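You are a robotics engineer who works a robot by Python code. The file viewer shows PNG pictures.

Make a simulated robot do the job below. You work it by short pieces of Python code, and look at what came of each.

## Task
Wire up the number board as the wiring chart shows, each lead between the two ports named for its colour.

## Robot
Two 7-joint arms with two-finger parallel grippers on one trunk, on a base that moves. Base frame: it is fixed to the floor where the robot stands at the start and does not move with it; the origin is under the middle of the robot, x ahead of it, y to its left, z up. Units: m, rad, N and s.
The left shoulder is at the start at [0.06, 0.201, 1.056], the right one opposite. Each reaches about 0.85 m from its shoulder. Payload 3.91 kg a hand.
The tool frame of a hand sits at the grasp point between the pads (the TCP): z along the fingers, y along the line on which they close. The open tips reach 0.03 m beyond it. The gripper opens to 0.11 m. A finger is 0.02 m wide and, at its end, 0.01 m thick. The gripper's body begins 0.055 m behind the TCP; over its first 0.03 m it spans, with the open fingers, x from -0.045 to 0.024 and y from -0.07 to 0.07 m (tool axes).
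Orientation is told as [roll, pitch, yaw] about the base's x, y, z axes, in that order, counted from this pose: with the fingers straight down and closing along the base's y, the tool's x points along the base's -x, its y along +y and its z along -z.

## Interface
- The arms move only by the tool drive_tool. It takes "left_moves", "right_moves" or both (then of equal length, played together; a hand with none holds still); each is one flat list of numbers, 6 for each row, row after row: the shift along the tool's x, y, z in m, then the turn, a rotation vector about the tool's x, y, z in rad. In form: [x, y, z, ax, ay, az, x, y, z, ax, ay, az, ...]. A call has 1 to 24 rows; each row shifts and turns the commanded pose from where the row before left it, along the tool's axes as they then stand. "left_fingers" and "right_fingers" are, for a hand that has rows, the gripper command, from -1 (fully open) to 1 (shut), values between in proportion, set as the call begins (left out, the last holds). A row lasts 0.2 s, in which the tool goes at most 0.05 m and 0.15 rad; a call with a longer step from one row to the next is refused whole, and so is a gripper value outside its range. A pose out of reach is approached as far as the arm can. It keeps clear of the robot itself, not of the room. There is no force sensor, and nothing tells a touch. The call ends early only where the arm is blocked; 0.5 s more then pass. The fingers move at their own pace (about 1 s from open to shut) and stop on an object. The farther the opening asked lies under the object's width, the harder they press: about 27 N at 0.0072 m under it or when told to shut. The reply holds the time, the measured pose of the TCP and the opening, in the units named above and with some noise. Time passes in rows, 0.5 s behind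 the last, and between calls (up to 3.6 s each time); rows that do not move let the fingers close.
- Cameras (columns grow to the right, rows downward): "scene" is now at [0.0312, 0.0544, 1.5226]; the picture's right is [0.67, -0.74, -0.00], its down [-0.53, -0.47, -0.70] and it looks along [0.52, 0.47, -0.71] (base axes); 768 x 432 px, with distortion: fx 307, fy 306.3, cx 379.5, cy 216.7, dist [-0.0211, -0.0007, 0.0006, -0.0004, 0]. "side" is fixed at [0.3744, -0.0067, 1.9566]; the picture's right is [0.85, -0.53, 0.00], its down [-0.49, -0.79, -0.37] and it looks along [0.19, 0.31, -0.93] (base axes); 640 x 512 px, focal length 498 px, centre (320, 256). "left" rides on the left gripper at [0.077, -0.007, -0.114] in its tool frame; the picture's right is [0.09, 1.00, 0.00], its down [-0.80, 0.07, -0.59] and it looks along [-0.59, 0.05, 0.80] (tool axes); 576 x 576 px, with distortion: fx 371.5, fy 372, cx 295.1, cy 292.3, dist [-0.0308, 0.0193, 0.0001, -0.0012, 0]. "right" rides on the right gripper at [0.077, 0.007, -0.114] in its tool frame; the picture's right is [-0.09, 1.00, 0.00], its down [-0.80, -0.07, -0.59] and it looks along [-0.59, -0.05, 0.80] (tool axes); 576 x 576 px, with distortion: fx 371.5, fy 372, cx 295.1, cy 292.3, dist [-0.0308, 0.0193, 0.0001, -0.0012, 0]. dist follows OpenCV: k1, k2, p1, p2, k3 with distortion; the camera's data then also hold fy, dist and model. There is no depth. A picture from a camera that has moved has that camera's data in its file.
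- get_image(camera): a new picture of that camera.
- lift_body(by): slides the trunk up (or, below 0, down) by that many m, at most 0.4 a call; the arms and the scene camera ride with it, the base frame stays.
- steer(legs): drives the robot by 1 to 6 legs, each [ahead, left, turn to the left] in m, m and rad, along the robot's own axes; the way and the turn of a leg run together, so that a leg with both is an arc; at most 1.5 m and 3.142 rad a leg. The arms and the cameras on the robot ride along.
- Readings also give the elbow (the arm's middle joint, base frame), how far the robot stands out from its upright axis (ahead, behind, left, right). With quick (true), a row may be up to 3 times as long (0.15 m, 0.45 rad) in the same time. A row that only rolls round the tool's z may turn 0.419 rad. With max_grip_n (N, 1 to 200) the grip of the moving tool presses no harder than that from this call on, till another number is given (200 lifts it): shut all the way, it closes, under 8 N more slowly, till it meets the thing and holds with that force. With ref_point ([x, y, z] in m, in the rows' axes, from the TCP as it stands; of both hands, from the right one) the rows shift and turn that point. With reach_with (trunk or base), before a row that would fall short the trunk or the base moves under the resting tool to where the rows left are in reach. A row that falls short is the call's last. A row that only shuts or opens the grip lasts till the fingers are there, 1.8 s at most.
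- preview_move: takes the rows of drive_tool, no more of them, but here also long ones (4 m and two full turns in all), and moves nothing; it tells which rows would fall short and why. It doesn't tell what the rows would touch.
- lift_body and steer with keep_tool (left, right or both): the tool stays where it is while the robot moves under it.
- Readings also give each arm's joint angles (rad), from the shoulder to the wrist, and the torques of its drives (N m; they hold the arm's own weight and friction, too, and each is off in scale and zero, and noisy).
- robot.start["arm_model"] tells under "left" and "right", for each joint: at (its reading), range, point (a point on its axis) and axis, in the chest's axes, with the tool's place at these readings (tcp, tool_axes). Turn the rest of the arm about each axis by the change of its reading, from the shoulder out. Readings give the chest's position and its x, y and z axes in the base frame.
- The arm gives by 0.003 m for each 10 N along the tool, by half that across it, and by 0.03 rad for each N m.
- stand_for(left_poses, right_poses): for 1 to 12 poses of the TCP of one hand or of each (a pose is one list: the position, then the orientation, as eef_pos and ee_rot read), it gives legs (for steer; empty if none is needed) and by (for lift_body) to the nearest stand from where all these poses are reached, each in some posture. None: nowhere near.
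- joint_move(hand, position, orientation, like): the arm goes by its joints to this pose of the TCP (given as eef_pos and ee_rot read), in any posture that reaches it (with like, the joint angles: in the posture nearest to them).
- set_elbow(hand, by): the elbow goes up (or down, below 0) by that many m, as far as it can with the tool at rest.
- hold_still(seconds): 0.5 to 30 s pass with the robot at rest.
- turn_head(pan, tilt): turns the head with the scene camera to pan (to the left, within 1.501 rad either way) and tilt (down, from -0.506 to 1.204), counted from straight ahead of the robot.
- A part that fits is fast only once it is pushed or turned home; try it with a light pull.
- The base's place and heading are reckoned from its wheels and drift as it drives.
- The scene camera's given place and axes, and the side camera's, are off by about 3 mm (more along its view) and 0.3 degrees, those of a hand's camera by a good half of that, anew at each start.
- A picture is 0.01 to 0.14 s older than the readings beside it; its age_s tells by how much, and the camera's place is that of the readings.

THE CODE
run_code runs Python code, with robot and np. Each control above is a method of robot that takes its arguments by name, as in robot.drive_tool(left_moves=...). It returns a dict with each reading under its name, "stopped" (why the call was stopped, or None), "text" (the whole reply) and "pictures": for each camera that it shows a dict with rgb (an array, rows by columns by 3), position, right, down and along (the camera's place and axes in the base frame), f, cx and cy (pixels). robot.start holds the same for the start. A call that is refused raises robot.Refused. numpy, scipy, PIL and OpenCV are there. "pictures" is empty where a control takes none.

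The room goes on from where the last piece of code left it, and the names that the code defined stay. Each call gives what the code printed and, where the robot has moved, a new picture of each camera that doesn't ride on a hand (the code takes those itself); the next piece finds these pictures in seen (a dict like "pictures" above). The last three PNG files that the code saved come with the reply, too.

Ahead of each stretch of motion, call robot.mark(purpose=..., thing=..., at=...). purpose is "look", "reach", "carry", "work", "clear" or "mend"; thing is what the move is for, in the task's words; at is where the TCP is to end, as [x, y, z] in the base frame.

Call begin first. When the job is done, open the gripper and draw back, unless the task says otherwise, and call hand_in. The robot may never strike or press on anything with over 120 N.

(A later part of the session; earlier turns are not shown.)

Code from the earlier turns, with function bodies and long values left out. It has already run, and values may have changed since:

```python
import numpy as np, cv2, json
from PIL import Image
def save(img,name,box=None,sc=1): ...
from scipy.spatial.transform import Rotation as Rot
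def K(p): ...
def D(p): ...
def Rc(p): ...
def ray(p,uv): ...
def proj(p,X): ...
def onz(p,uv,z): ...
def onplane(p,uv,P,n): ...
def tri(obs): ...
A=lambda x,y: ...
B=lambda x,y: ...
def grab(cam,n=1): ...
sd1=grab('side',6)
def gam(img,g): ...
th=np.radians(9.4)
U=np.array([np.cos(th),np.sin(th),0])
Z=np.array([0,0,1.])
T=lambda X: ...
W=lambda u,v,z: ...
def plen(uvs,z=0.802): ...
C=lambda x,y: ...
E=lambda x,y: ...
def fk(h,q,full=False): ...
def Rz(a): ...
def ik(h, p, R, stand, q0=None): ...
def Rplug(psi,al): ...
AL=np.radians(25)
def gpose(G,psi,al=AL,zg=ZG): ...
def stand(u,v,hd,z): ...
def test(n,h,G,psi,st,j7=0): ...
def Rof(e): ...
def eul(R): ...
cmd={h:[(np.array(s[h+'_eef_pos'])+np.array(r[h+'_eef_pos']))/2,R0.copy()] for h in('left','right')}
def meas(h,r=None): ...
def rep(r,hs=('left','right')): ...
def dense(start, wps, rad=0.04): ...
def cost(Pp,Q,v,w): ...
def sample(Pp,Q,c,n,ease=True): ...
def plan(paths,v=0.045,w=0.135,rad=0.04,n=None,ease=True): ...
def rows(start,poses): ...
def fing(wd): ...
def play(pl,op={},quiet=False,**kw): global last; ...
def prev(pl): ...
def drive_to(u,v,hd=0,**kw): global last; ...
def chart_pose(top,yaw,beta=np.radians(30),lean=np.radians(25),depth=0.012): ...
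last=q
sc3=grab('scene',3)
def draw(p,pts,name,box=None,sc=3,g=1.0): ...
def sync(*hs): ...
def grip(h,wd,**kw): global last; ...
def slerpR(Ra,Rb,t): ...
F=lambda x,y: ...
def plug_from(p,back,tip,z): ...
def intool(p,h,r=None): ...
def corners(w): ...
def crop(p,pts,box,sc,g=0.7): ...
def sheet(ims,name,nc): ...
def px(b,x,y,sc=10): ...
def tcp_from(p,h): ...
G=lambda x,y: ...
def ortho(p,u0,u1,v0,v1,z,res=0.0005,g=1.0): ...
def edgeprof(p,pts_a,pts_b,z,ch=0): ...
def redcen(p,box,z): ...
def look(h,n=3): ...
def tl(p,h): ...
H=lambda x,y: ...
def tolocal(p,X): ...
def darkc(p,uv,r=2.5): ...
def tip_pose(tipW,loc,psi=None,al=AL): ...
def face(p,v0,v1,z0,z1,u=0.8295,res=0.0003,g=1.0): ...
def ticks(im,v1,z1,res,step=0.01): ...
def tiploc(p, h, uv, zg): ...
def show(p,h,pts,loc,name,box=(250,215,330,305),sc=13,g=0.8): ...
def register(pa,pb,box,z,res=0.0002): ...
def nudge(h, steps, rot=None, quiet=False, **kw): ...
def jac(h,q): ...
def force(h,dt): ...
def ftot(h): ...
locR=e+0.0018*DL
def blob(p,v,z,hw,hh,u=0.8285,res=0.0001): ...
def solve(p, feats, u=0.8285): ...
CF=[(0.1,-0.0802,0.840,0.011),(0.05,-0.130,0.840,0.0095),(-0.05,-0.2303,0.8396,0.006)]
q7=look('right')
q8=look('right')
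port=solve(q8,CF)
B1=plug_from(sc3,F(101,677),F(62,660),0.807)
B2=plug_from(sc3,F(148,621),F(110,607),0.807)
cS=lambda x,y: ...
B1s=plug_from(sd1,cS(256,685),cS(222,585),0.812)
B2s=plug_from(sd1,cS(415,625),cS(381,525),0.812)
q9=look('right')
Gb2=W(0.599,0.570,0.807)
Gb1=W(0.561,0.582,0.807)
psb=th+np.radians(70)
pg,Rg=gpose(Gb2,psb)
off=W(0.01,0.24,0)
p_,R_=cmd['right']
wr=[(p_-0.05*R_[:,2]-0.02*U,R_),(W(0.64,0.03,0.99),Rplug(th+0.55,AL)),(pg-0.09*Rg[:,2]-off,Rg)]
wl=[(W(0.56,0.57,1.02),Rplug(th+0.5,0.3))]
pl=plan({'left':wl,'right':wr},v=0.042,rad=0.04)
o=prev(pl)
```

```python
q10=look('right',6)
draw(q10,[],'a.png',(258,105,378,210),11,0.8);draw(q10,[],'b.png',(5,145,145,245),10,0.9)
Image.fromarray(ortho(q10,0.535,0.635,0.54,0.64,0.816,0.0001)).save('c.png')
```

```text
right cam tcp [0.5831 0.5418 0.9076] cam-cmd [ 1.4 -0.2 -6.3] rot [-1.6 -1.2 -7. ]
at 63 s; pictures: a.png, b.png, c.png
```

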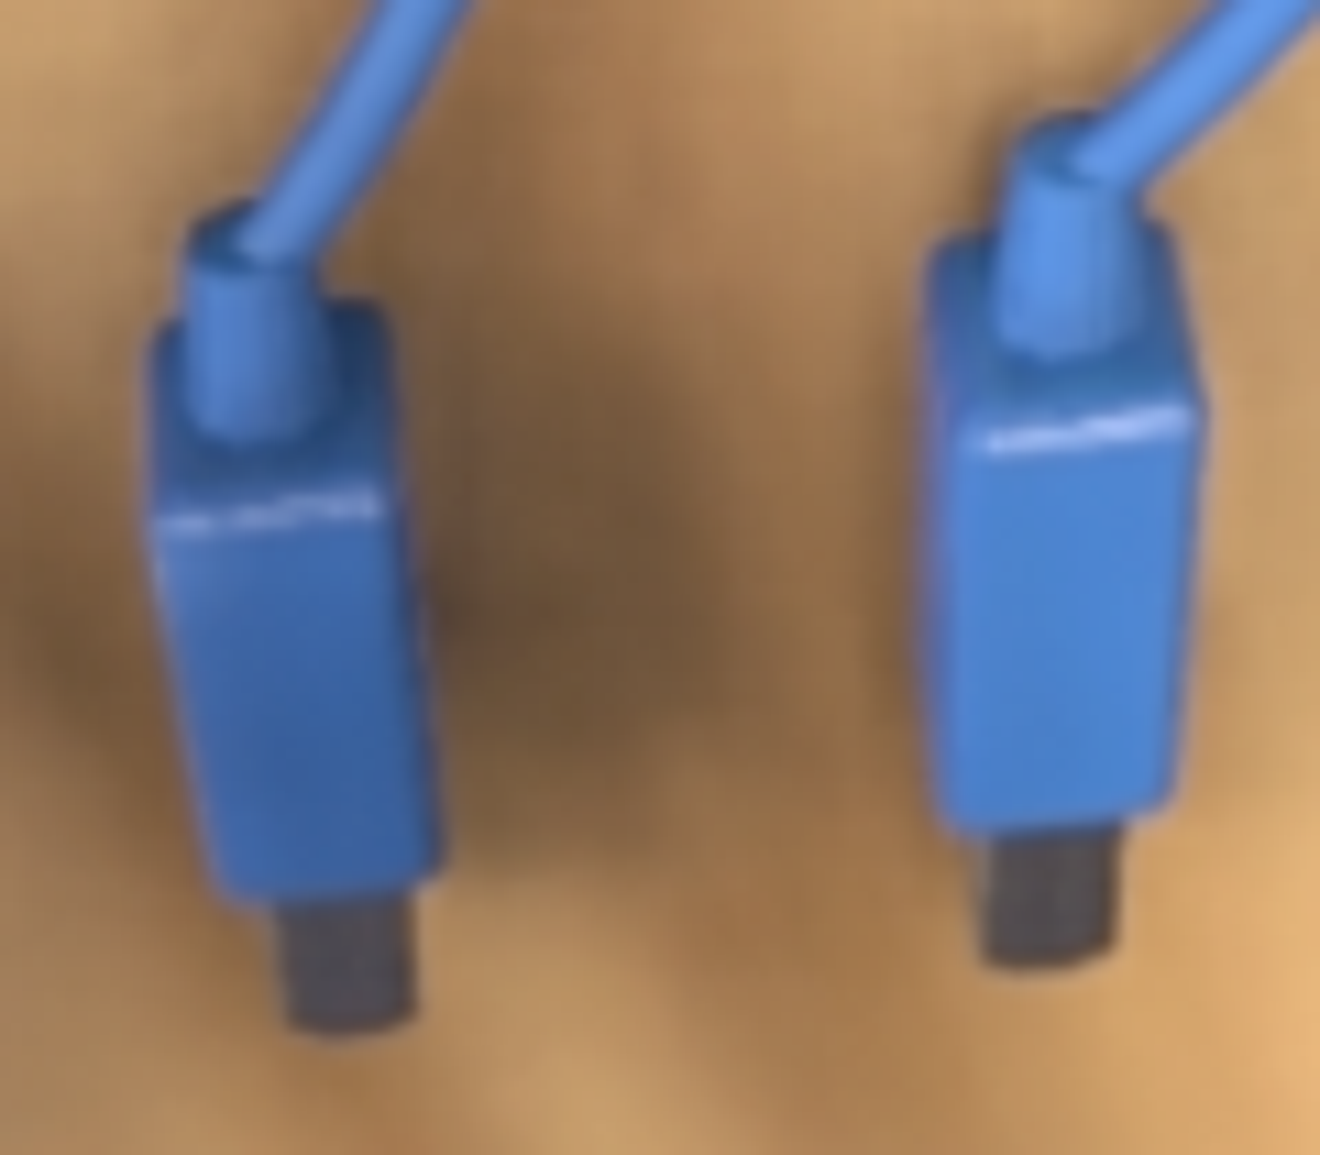

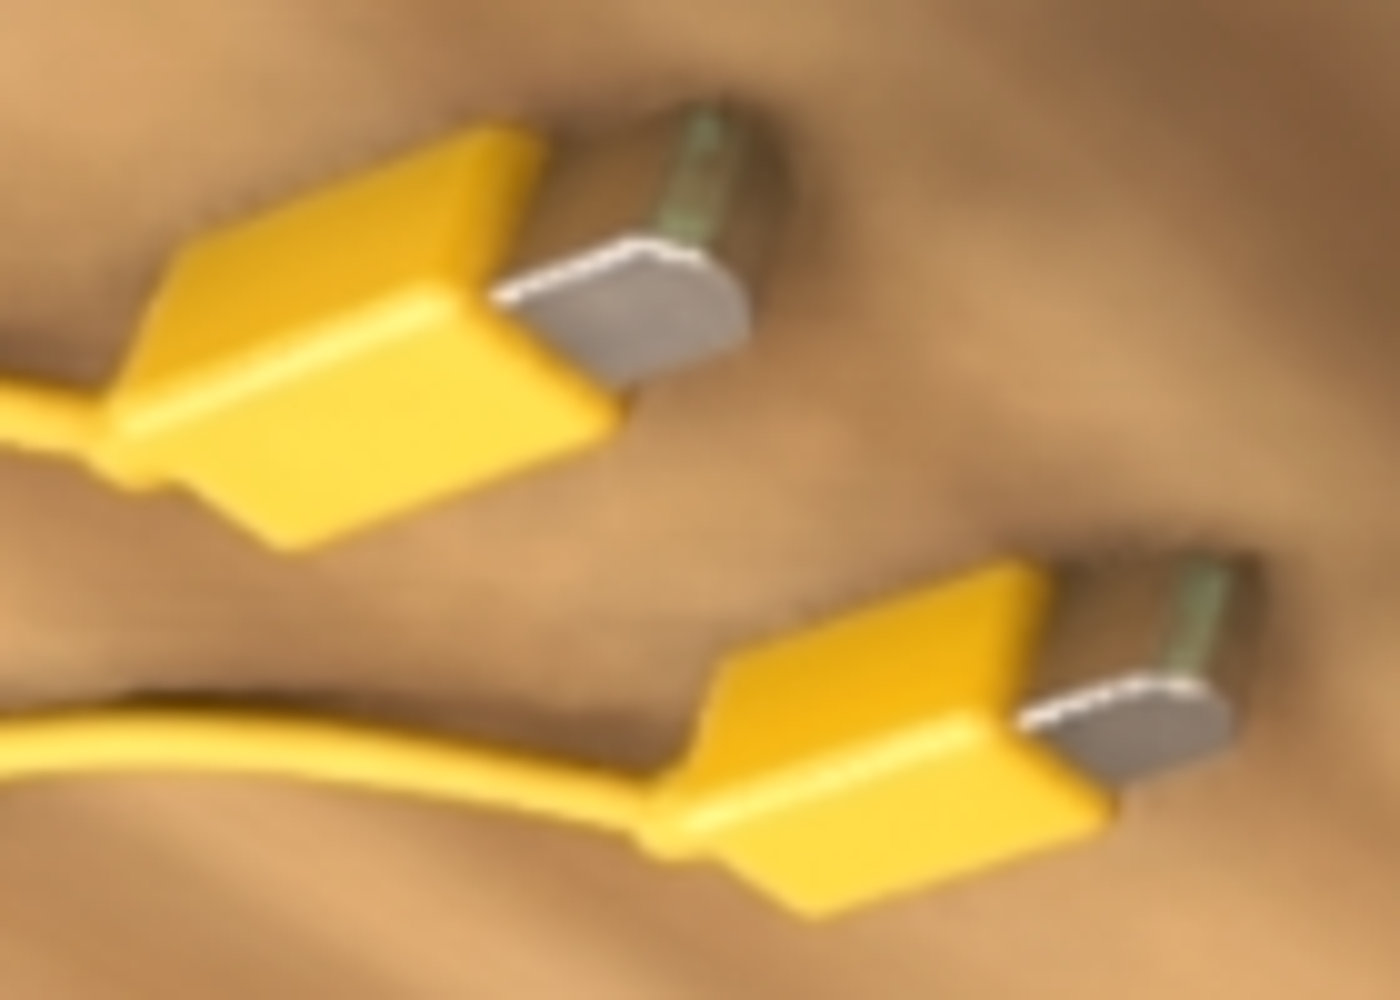

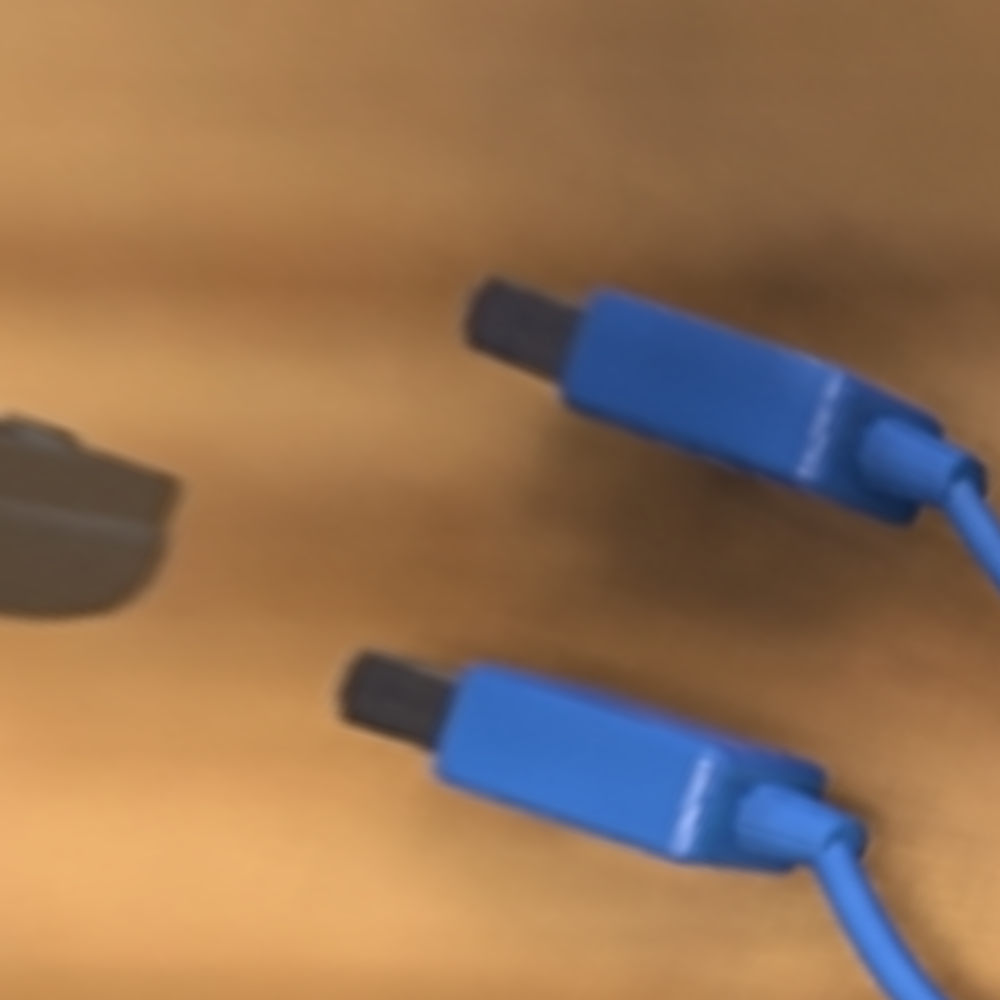

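```python
def label(p,z,box=(0.44,0.53,0.52,0.70),res=0.0002):
    im=ortho(p,*box,z,res).astype(float);bl=cv2.GaussianBlur(im[...,2],(0,0),1.5)
    thr=(np.percentile(bl,20)+np.percentile(bl,92))/2;m=(bl>thr).astype(np.uint8)
    cs,_=cv2.findContours(m,cv2.RETR_EXTERNAL,cv2.CHAIN_APPROX_NONE);c=max(cs,key=cv2.contourArea);(cx,cy),(w,h),an=cv2.minAreaRect(c)
    return box[1]-cy*res,box[3]-cx*res,w*res,h*res,an,np.sqrt(cv2.contourArea(c))*res
def colc(p,box,z,col,res=0.0002):
    im=ortho(p,*box,z,res).astype(float)
    m=(im[...,2]>im[...,0]*1.05) if col=='b' else ((im[...,2]<0.38*im[...,0])&(im[...,0]>170)&(im[...,1]>0.68*im[...,0]))
    ii,jj=np.nonzero(m);return np.array([box[1]-ii.mean()*res,box[3]-jj.mean()*res])
for nm,p in[('sd1',sd1),('sc3',sc3),('q10',q10)]:
    print(nm,np.round(label(p,0.8),4),'y2',colc(p,(0.70,0.755,0.50,0.538),0.808,'y'),'y1',colc(p,(0.70,0.755,0.54,0.585),0.808,'y'))
cb=lambda x,y:px((258,105),x,y,11);cy_=lambda x,y:px((5,145),x,y,10)
for nm,top,bot in[('b2',[cb(150,528),cb(405,500)],[cb(148,322),cb(385,297)]),('b1',[cb(955,445),cb(1208,410)],[cb(925,243),cb(1170,217)]),('y2',[cy_(445,295),cy_(105,425)],[cy_(505,115),cy_(185,245)]),('y1',[cy_(985,715),cy_(670,830)],[cy_(1025,555),cy_(722,660)])]:
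    for t_,b_ in zip(top,bot):
        X=onz(q10,b_,0.8);o_,d_=ray(q10,t_);k=((X-o_)[:2]@d_[:2])/(d_[:2]@d_[:2]);print(nm,'bottom',T(X),'top',T(o_+k*d_))
for nm,a_,b_,z in[('y2 body w',cy_(450,285),cy_(630,415),0.816),('y2 nose w',cy_(640,240),cy_(750,340),0.814),('b2 nose w',cb(277,930),cb(417,915),0.814),('b1 nose w',cb(985,860),cb(1122,850),0.814)]:
    print(nm,np.linalg.norm(onz(q10,a_,z)-onz(q10,b_,z)))
sheet([Image.fromarray(ortho(p,0.42,0.78,0.48,0.72,0.8,0.0005)) for p in(sd1,sc3,q10)],'a.png',3)
```

```text
sd1 [0.4927 0.6216 0.1209 0.0406 0.2433 0.0693] y2 [0.7362 0.5163] y1 [0.7384 0.5554]
sc3 [0.4951 0.621  0.1213 0.0407 0.3165 0.0694] y2 [0.7366 0.5133] y1 [0.739  0.5522]
q10 [0.4913 0.6269 0.1224 0.0407 0.2653 0.0701] y2 [0.7369 0.5193] y1 [0.7384 0.559 ]
b2 bottom [0.5984 0.5565 0.8   ] top [0.5984 0.5565 0.8153]
b2 bottom [0.5868 0.5605 0.8   ] top [0.5863 0.5607 0.8152]
b1 bottom [0.5606 0.5695 0.8   ] top [0.5607 0.5695 0.8151]
b1 bottom [0.5489 0.5735 0.8   ] top [0.5489 0.5735 0.8145]
y2 bottom [0.7197 0.5141 0.8   ] top [0.7195 0.5145 0.8144]
y2 bottom [0.7457 0.5123 0.8   ] top [0.7457 0.5123 0.8148]
y1 bottom [0.7226 0.5543 0.8   ] top [0.7224 0.5545 0.8139]
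y1 bottom [0.7496 0.5525 0.8   ] top [0.7495 0.5526 0.815 ]
y2 body w 0.011252702313274694
y2 nose w 0.008001281311953342
b2 nose w 0.007899323198415666
b1 nose w 0.007575670260290599
at 63 s; pictures: a.png
```

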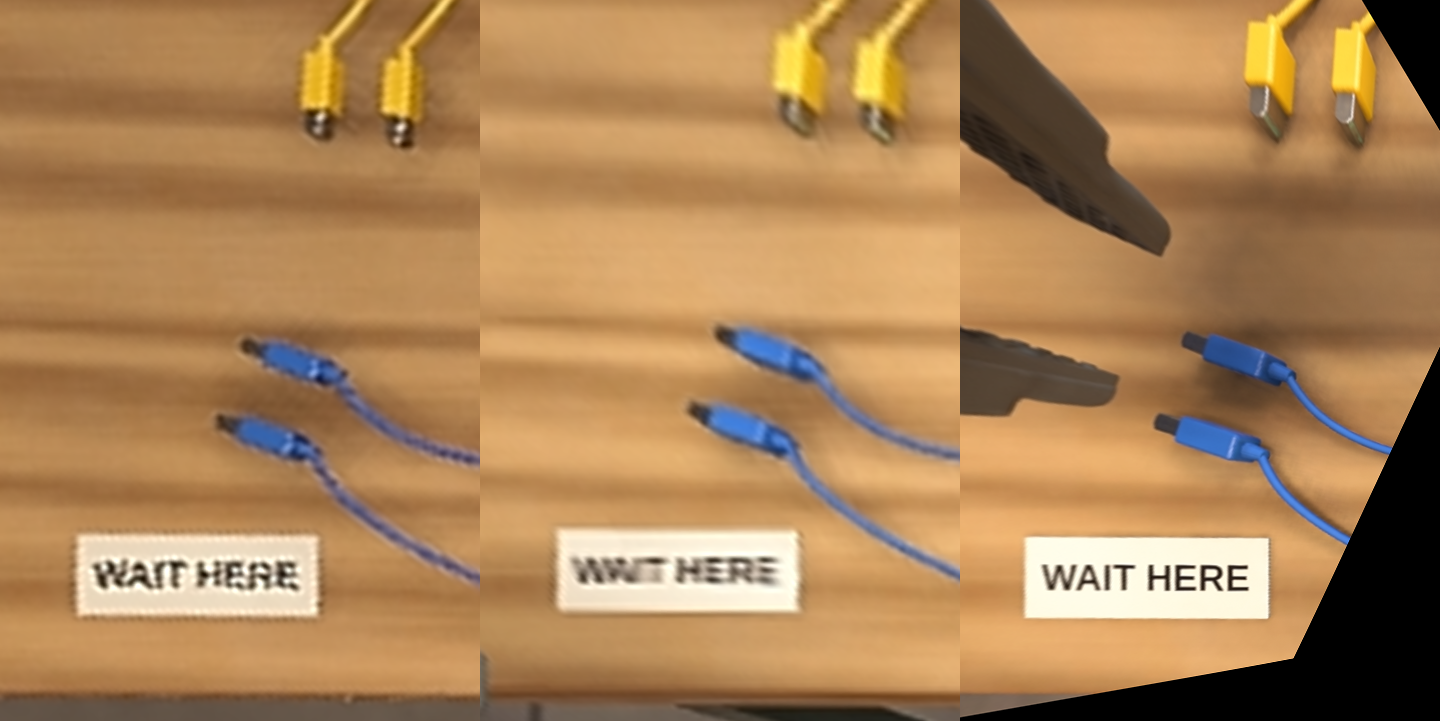

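```python
def tip_start(C,psi,side,w,h=0.012,gap=0.004,al=AL):
    # C: plug centre on the table; side=+1: the pushing finger is on the plug's left
    R=Rplug(psi,al);corner=np.array([0.01,side*w/2,0.03])
    return C+R[:,1]*side*(0.006+gap)+h*Z-R@corner,R
Cb2=W(0.5962,0.5685,0.8016);psb=th+np.radians(70.8)
cmd['right']=[q10['tcp'],q10['R']]
ps_,Rs_=tip_start(Cb2,psb,1,0.0345)
robot.mark(purpose="reach",thing="blue lead, first plug (to lay it flat)",at=[float(x) for x in ps_])
play(plan({'right':[(ps_+0.02*Z,Rs_),(ps_,Rs_)]},v=0.022,rad=0.012))
q11=look('right');draw(q11,[],'a.png',None,2)
Image.fromarray(ortho(q11,0.535,0.635,0.54,0.64,0.8176,0.0001)).save('c.png')
print(label(q11,0.8016),label(q10,0.8016))
```

```text
t 64.0 stopped None base [0.1543, 0.2391, 0.169] chest [0.1569, 0.242, 1.0578]
right T [0.6    0.5619 0.8463] dev mm [-1.8 -0.8  1.3] rot mrad [-3.  0.  2.] w 0.0345 
   q [-0.625, 1.52, 0.661, 1.021, -1.112, 0.791, 0.243] tau [-5.03, -20.09, 4.42, -3.24, -0.2, -0.65, 0.09]
right cam tcp [0.602  0.5647 0.8454] cam-cmd [0.2 2.  0.4] rot [-3.5 -0.1 -1.6]
(0.49269444580078126, 0.6334644592285156, 0.1386642578125, 0.05137025146484375, 5.5576910972595215, np.float64(0.06078930827045164)) (0.4917139343261719, 0.625201806640625, 0.12131151123046875, 0.04037627868652344, 0.17738574743270874, np.float64(0.0694603484010842))
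at 64 s; pictures: scene, side, a.png, c.png
```

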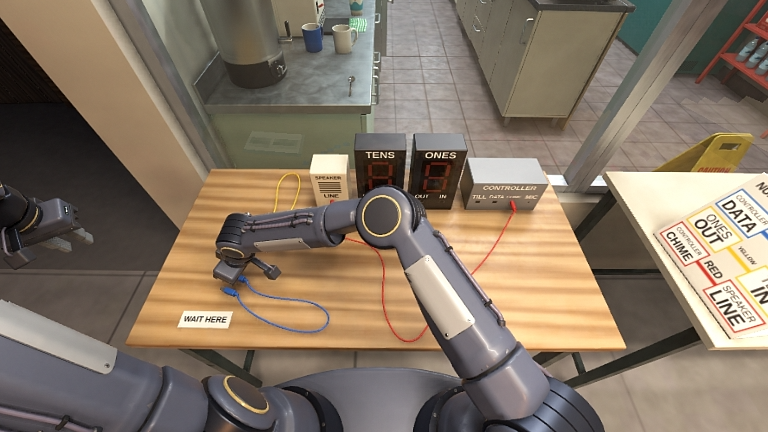

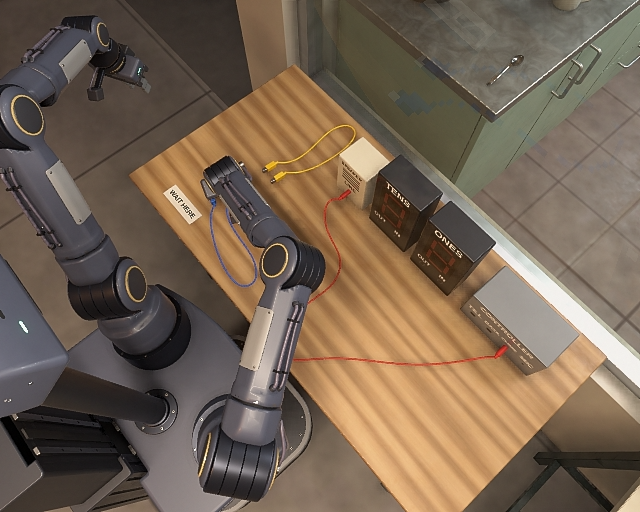

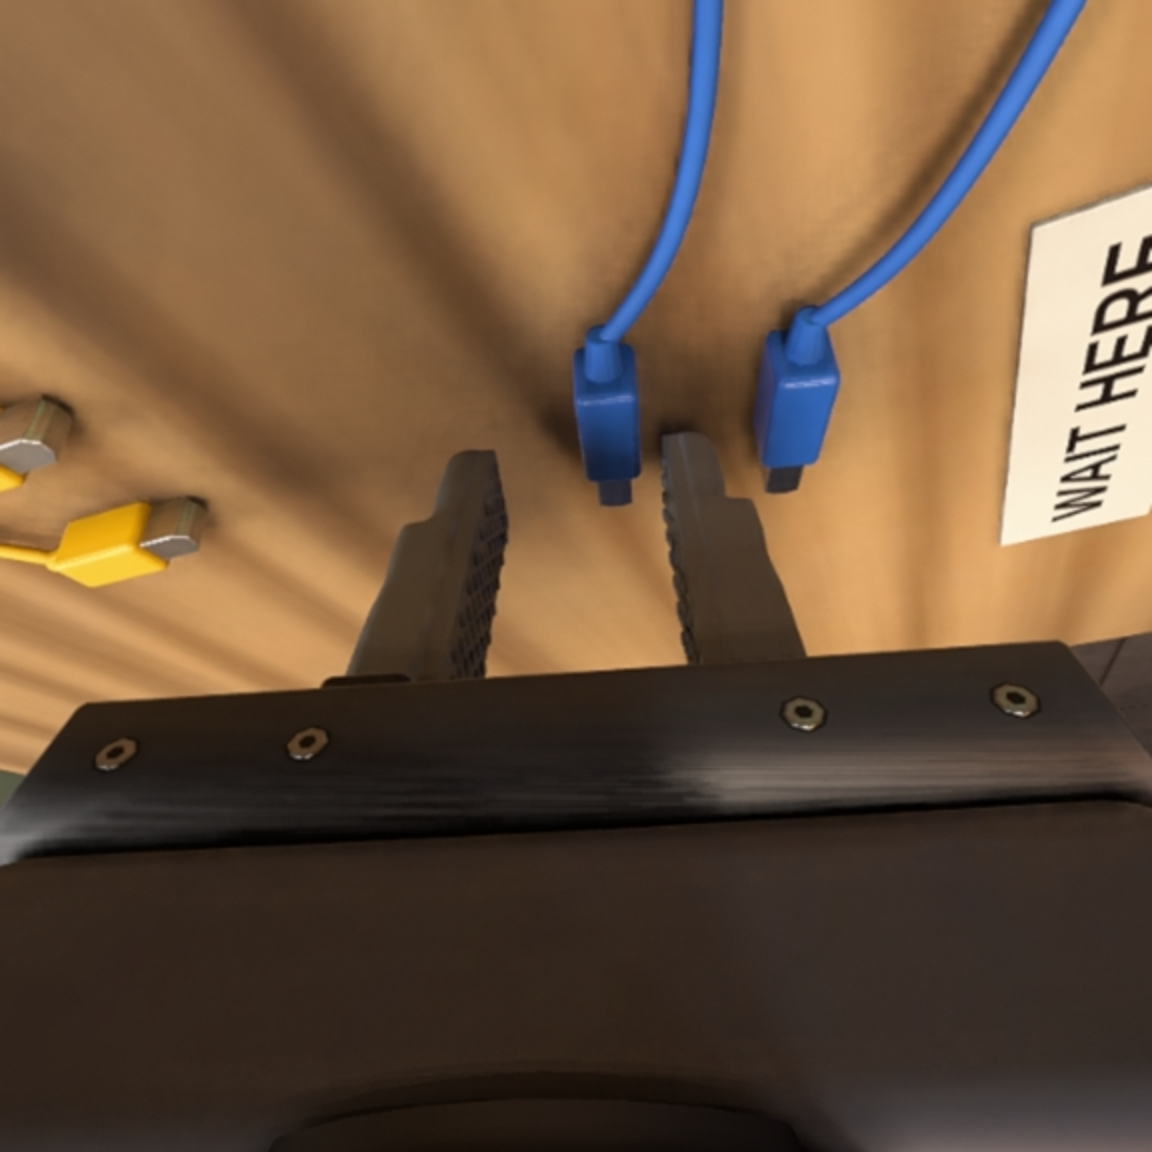

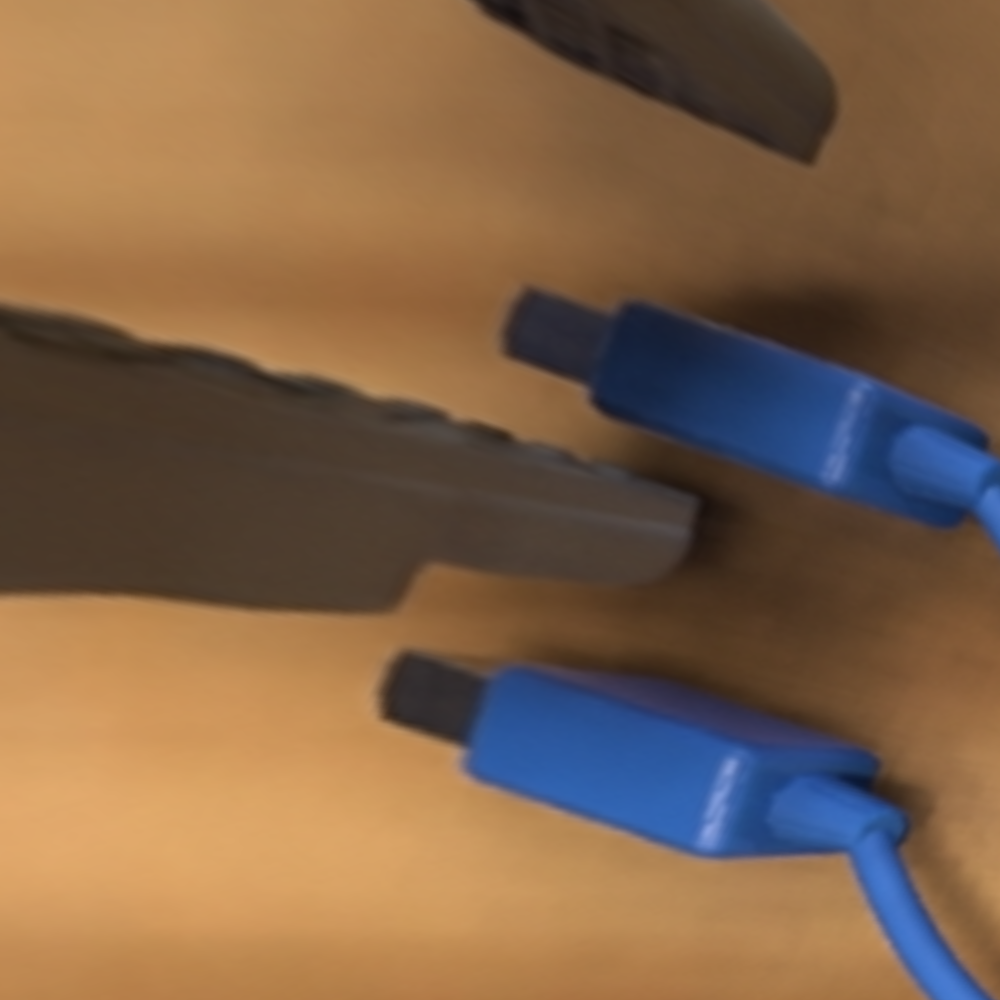

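```python
def sub(p,uv,w=3):
    g=cv2.cvtColor(p['rgb'],cv2.COLOR_RGB2GRAY).astype(np.float32) if False else p['rgb'][...,2].astype(np.float32)
    return cv2.cornerSubPix(g,np.array([[uv]],np.float32),(w,w),(-1,-1),(3,50,0.001))[0,0]
for nm,p,cs in[('q10',q10,[(866,168),(900,446),(1041,100),(1014,414)]),('q11',q11,[(1034,223),(1001,545)])]:
    X=[onz(p,sub(p,E(*c)),0.8) for c in cs];L=np.linalg.norm(X[0]-X[1]);print(nm,[T(x) for x in X],L,'table z for 0.12:',p['position'][2]-(p['position'][2]-0.8)*0.12/L)
def bodypts(p,uvs,z): return [T(onz(p,q,z)) for q in uvs]
print('y1 bottom corner',T(onz(q10,cy_(1025,555),0.8)),T(onz(q11,E(146,501),0.8)))
cor=q11['tcp']+q11['R']@np.array([0.01,0.0345/2,0.03]);print('corner',T(cor))
```

```text
q10 [array([0.5111, 0.5661, 0.8   ]), array([0.5115, 0.6873, 0.8   ]), array([0.471 , 0.5663, 0.8   ]), array([0.4713, 0.6875, 0.8   ])] 0.12120716239736191 table z for 0.12: 0.8017887257013363
q11 [array([0.511, 0.566, 0.8  ]), array([0.5115, 0.6875, 0.8   ])] 0.12146165728166869 table z for 0.12: 0.8014163898789348
y1 bottom corner [0.7226 0.5543 0.8   ] [0.7223 0.5545 0.8   ]
corner [0.5869 0.5737 0.814 ]
at 64 s; pictures: none, as the robot has not moved
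```

```python
def roll_over(h,side,gap,dz,hh=12.3,phis=(12,24,36,48,60,70)):
    p,R=cmd[h];dirn=-side*R[:,1];ps=[(p+dirn*gap*0.6e-3+dz*1e-3*Z,R),(p+dirn*gap*1e-3+dz*1e-3*Z,R)]
    for ph in np.radians(phis):
        x=12-12*np.cos(ph)+hh*np.sin(ph);z=12*np.sin(ph)+hh*np.cos(ph)-hh
        ps.append((p+dirn*(gap+x)*1e-3+(dz+z)*1e-3*Z,R))
    return play({h:ps})
robot.mark(purpose="work",thing="blue lead, first plug: roll it onto its broad side",at=[float(x) for x in cmd['right'][0]-0.024*cmd['right'][1][:,1]+0.002*Z])
roll_over('right',1,4.5,-1.2)
q12=look('right');draw(q12,[],'a.png',None,2);draw(q12,[],'b.png',(220,130,400,290),7)
```

```text
t 66.0 stopped None base [0.1543, 0.2391, 0.169] chest [0.1568, 0.242, 1.0578]
right T [0.6204 0.5528 0.8473] dev mm [-4.1 -2.   0.3] rot mrad [ 1.  3. -0.] w 0.0345 
   q [-0.586, 1.525, 0.674, 0.984, -1.089, 0.806, 0.168] tau [-4.31, -18.26, 3.58, -3.82, -0.29, -0.19, 0.02]
right cam tcp [0.6255 0.5541 0.8473] cam-cmd [ 1.  -0.7  0.3] rot [-1.   2.5  0. ]
at 66 s; pictures: scene, side, a.png, b.png
```

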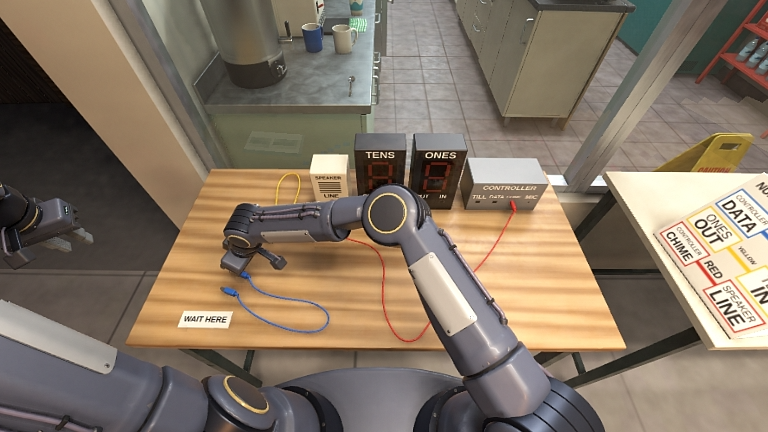

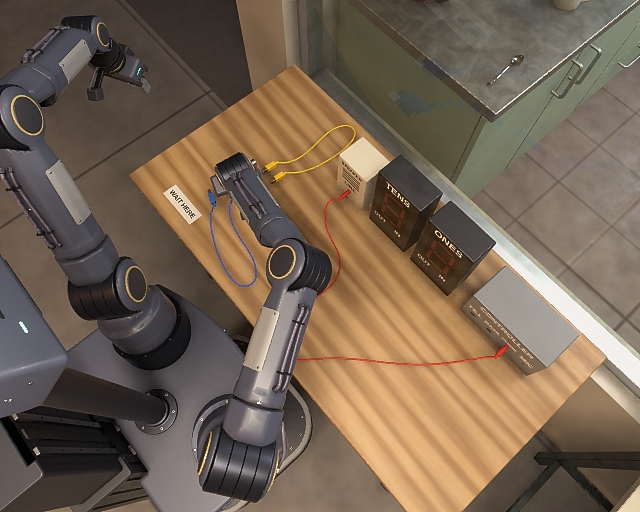

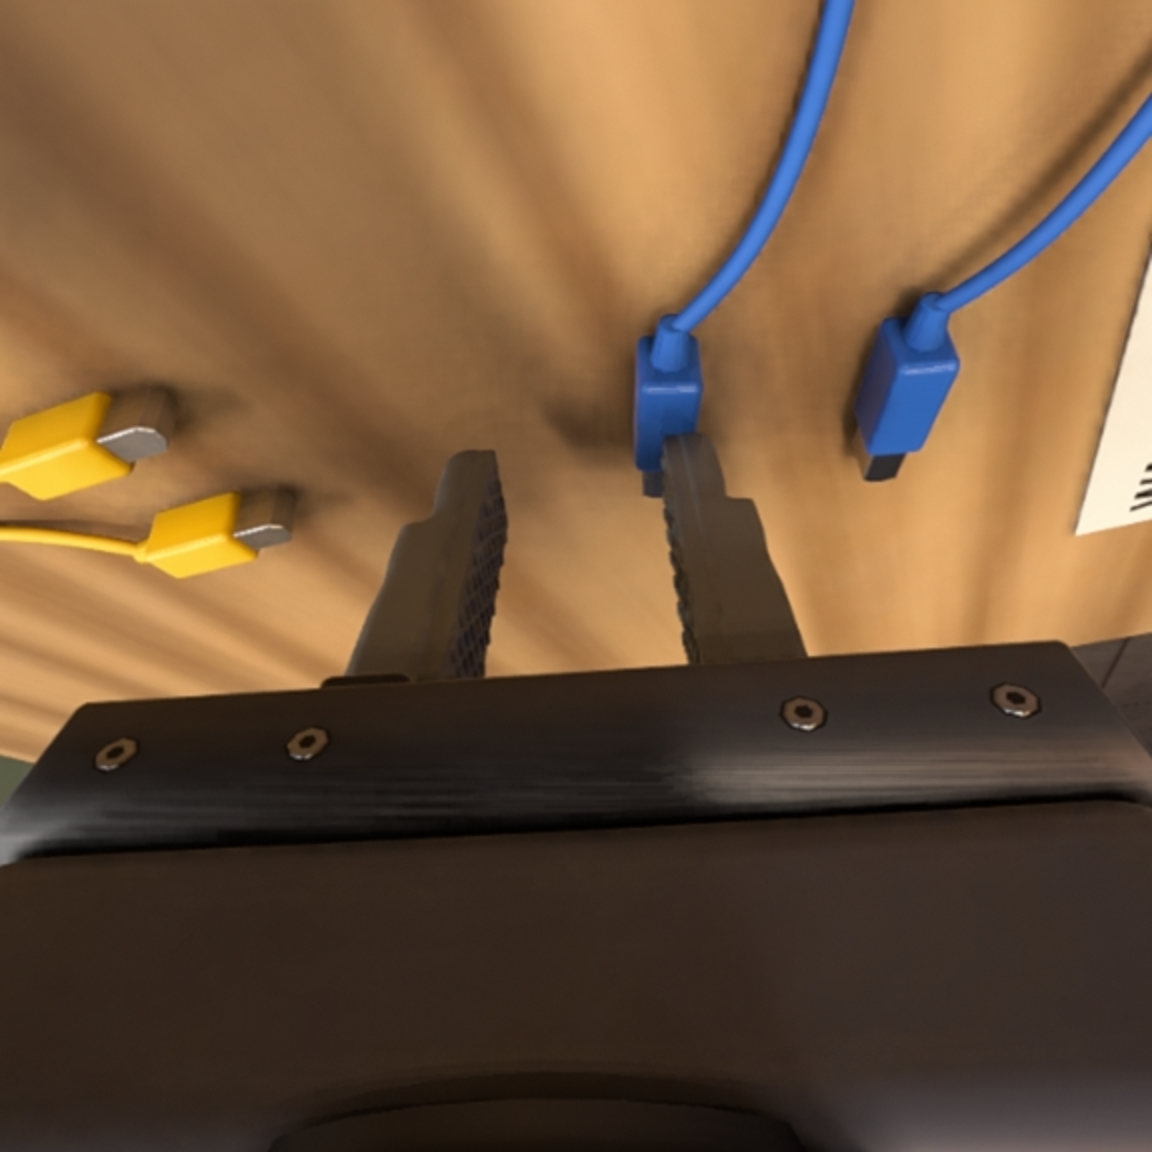

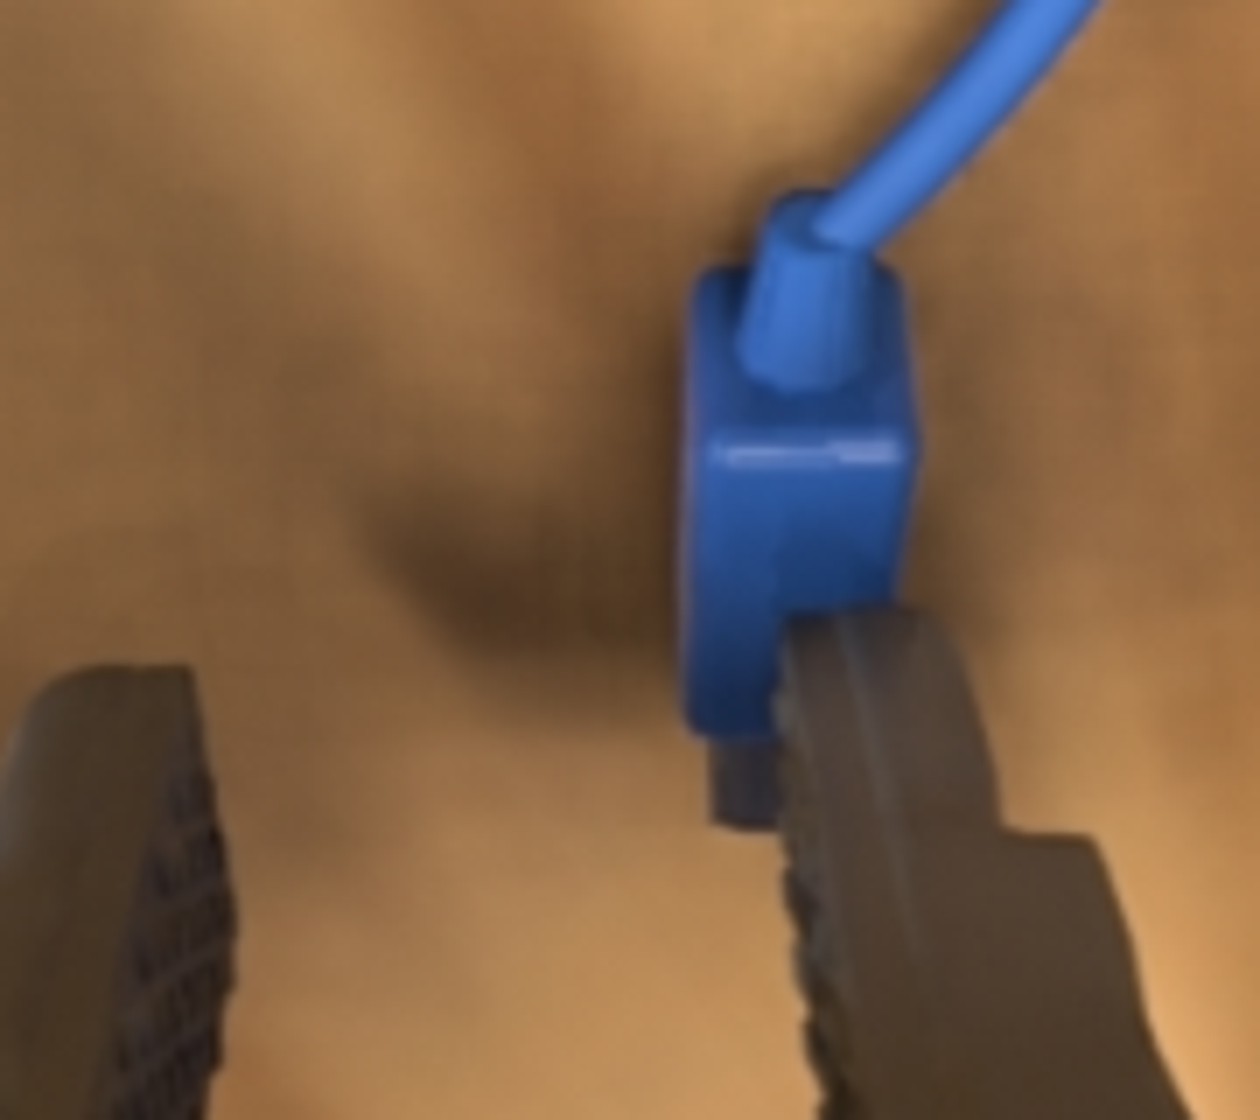

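```python
Image.fromarray(ortho(q12,0.535,0.635,0.53,0.63,0.8165,0.0001)).save('c.png')
def lean_pose(C,psi,S,theta,e=0.0108,al=AL,s0=-0.006,half=0.006):
    # pinch the top of a standing plug (centre C on the table) and lean it by theta toward side S (+1 left, -1 right)
    R=Rplug(psi,al);d=np.array([np.cos(psi),np.sin(psi),0]);y=R[:,1]
    p=C+s0*d+e*Z-R@np.array([0.01,0,0.03]);Q=C+S*half*y;Rr=Rot.from_rotvec(-S*theta*d).as_matrix()
    return Q+Rr@(p-Q),Rr@R
x_,y_,h_=last['robot x, y, heading'];St=[x_,y_,h_,1.058]
for nm,h,C_,ps_ in[('b2','right',W(0.607,0.566,0.8),66),('b1','right',W(0.558,0.582,0.8),71),('b1','left',W(0.558,0.582,0.8),71)]:
    q0=last[h+'_joint angles']
    for t_ in(0,25,47):
        q,e1,e2,mg=ik(h,*lean_pose(C_,th+np.radians(ps_),-1,np.radians(t_)),St,q0);q0=q;print(nm,h,t_,np.round(q,2),round(e1,4),round(e2,3),round(mg,2))
```

```text
b2 right 0 [-0.79  1.44  0.29  1.03 -0.68  0.63  0.17] 0.0 0.0 0.62
b2 right 25 [-0.63  1.51  0.3   0.85 -0.01  0.78 -0.35] 0.0 0.0 0.55
b2 right 47 [-0.57  1.68  0.19  0.56  0.47  1.12 -0.56] 0.0 0.0 0.38
b1 right 0 [-0.85  1.42  0.3   1.09 -0.69  0.6   0.19] 0.0 0.0 0.63
b1 right 25 [-0.69  1.5   0.32  0.92 -0.02  0.75 -0.37] 0.0 0.0 0.56
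b1 right 47 [-0.63  1.66  0.2   0.64  0.48  1.09 -0.59] 0.0 0.0 0.4
b1 left 0 [ 0.38  0.54  0.11  2.22 -1.65  0.72  2.42] 0.0 0.0 0.43
b1 left 25 [ 0.22  0.75  0.07  1.92 -1.18  1.11  1.94] 0.0 0.0 0.74
b1 left 47 [ 0.14  0.99  0.02  1.62 -1.03  1.46  1.7 ] 0.0 0.0 0.55
at 66 s; pictures: c.png
```

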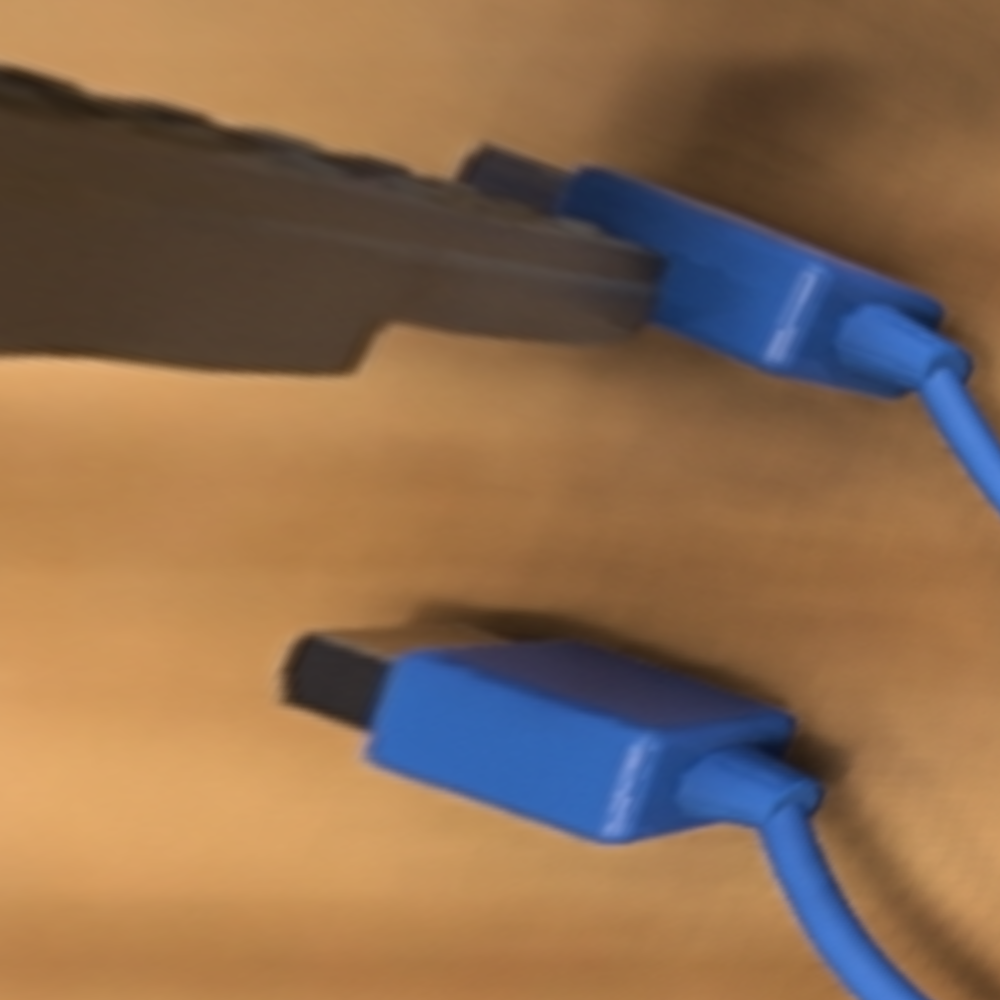

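```python
Cb2=W(0.6082,0.5625,0.8007);psb=th+np.radians(66.4)
cmd['right']=[q12['tcp']-0.0005*Z,q12['R']]
pp,Rp=lean_pose(Cb2,psb,-1,0,e=0.0103)
robot.mark(purpose="mend",thing="blue lead, first plug: pinch it to lay it flat",at=[float(x) for x in pp])
p_,R_=cmd['right']
play({'right':[(p_+0.003*Z+0.2*(pp-p_)*[1,1,0],R_),(p_+0.003*Z+0.7*(pp-p_)*[1,1,0],slerpR(R_,Rp,0.6)),(pp+0.003*Z,Rp),(pp,Rp)]},quiet=True)
grip('right',0.0)
q13=look('right');draw(q13,[],'b.png',(220,130,400,290),7)
Image.fromarray(ortho(q13,0.535,0.635,0.53,0.63,0.8165,0.0001)).save('c.png')
print('corner',T(q13['tcp']+q13['R']@np.array([0.01,0,0.03])))
print('b1',T(onz(q12,cb(0,0),0.8)))
```

```text
t 68.4 stopped None base [0.1543, 0.2391, 0.169] chest [0.1569, 0.2405, 1.0552]
right T [0.603  0.5521 0.84  ] dev mm [-1.4 -1.6 -2.4] rot mrad [ 2. -1.  3.] w 0.012 
   q [-0.621, 1.491, 0.623, 1.08, -1.145, 0.756, 0.372] tau [-5.06, -19.45, 4.55, -3.58, -0.17, -0.52, 0.06]
right cam tcp [0.6056 0.5533 0.841 ] cam-cmd [ 1.3 -0.4 -1.4] rot [ 1.3 -3.1  2.4]
corner [0.6072 0.5566 0.8096]
b1 [0.6181 0.514  0.8   ]
at 68 s; pictures: scene, side, b.png, c.png
```

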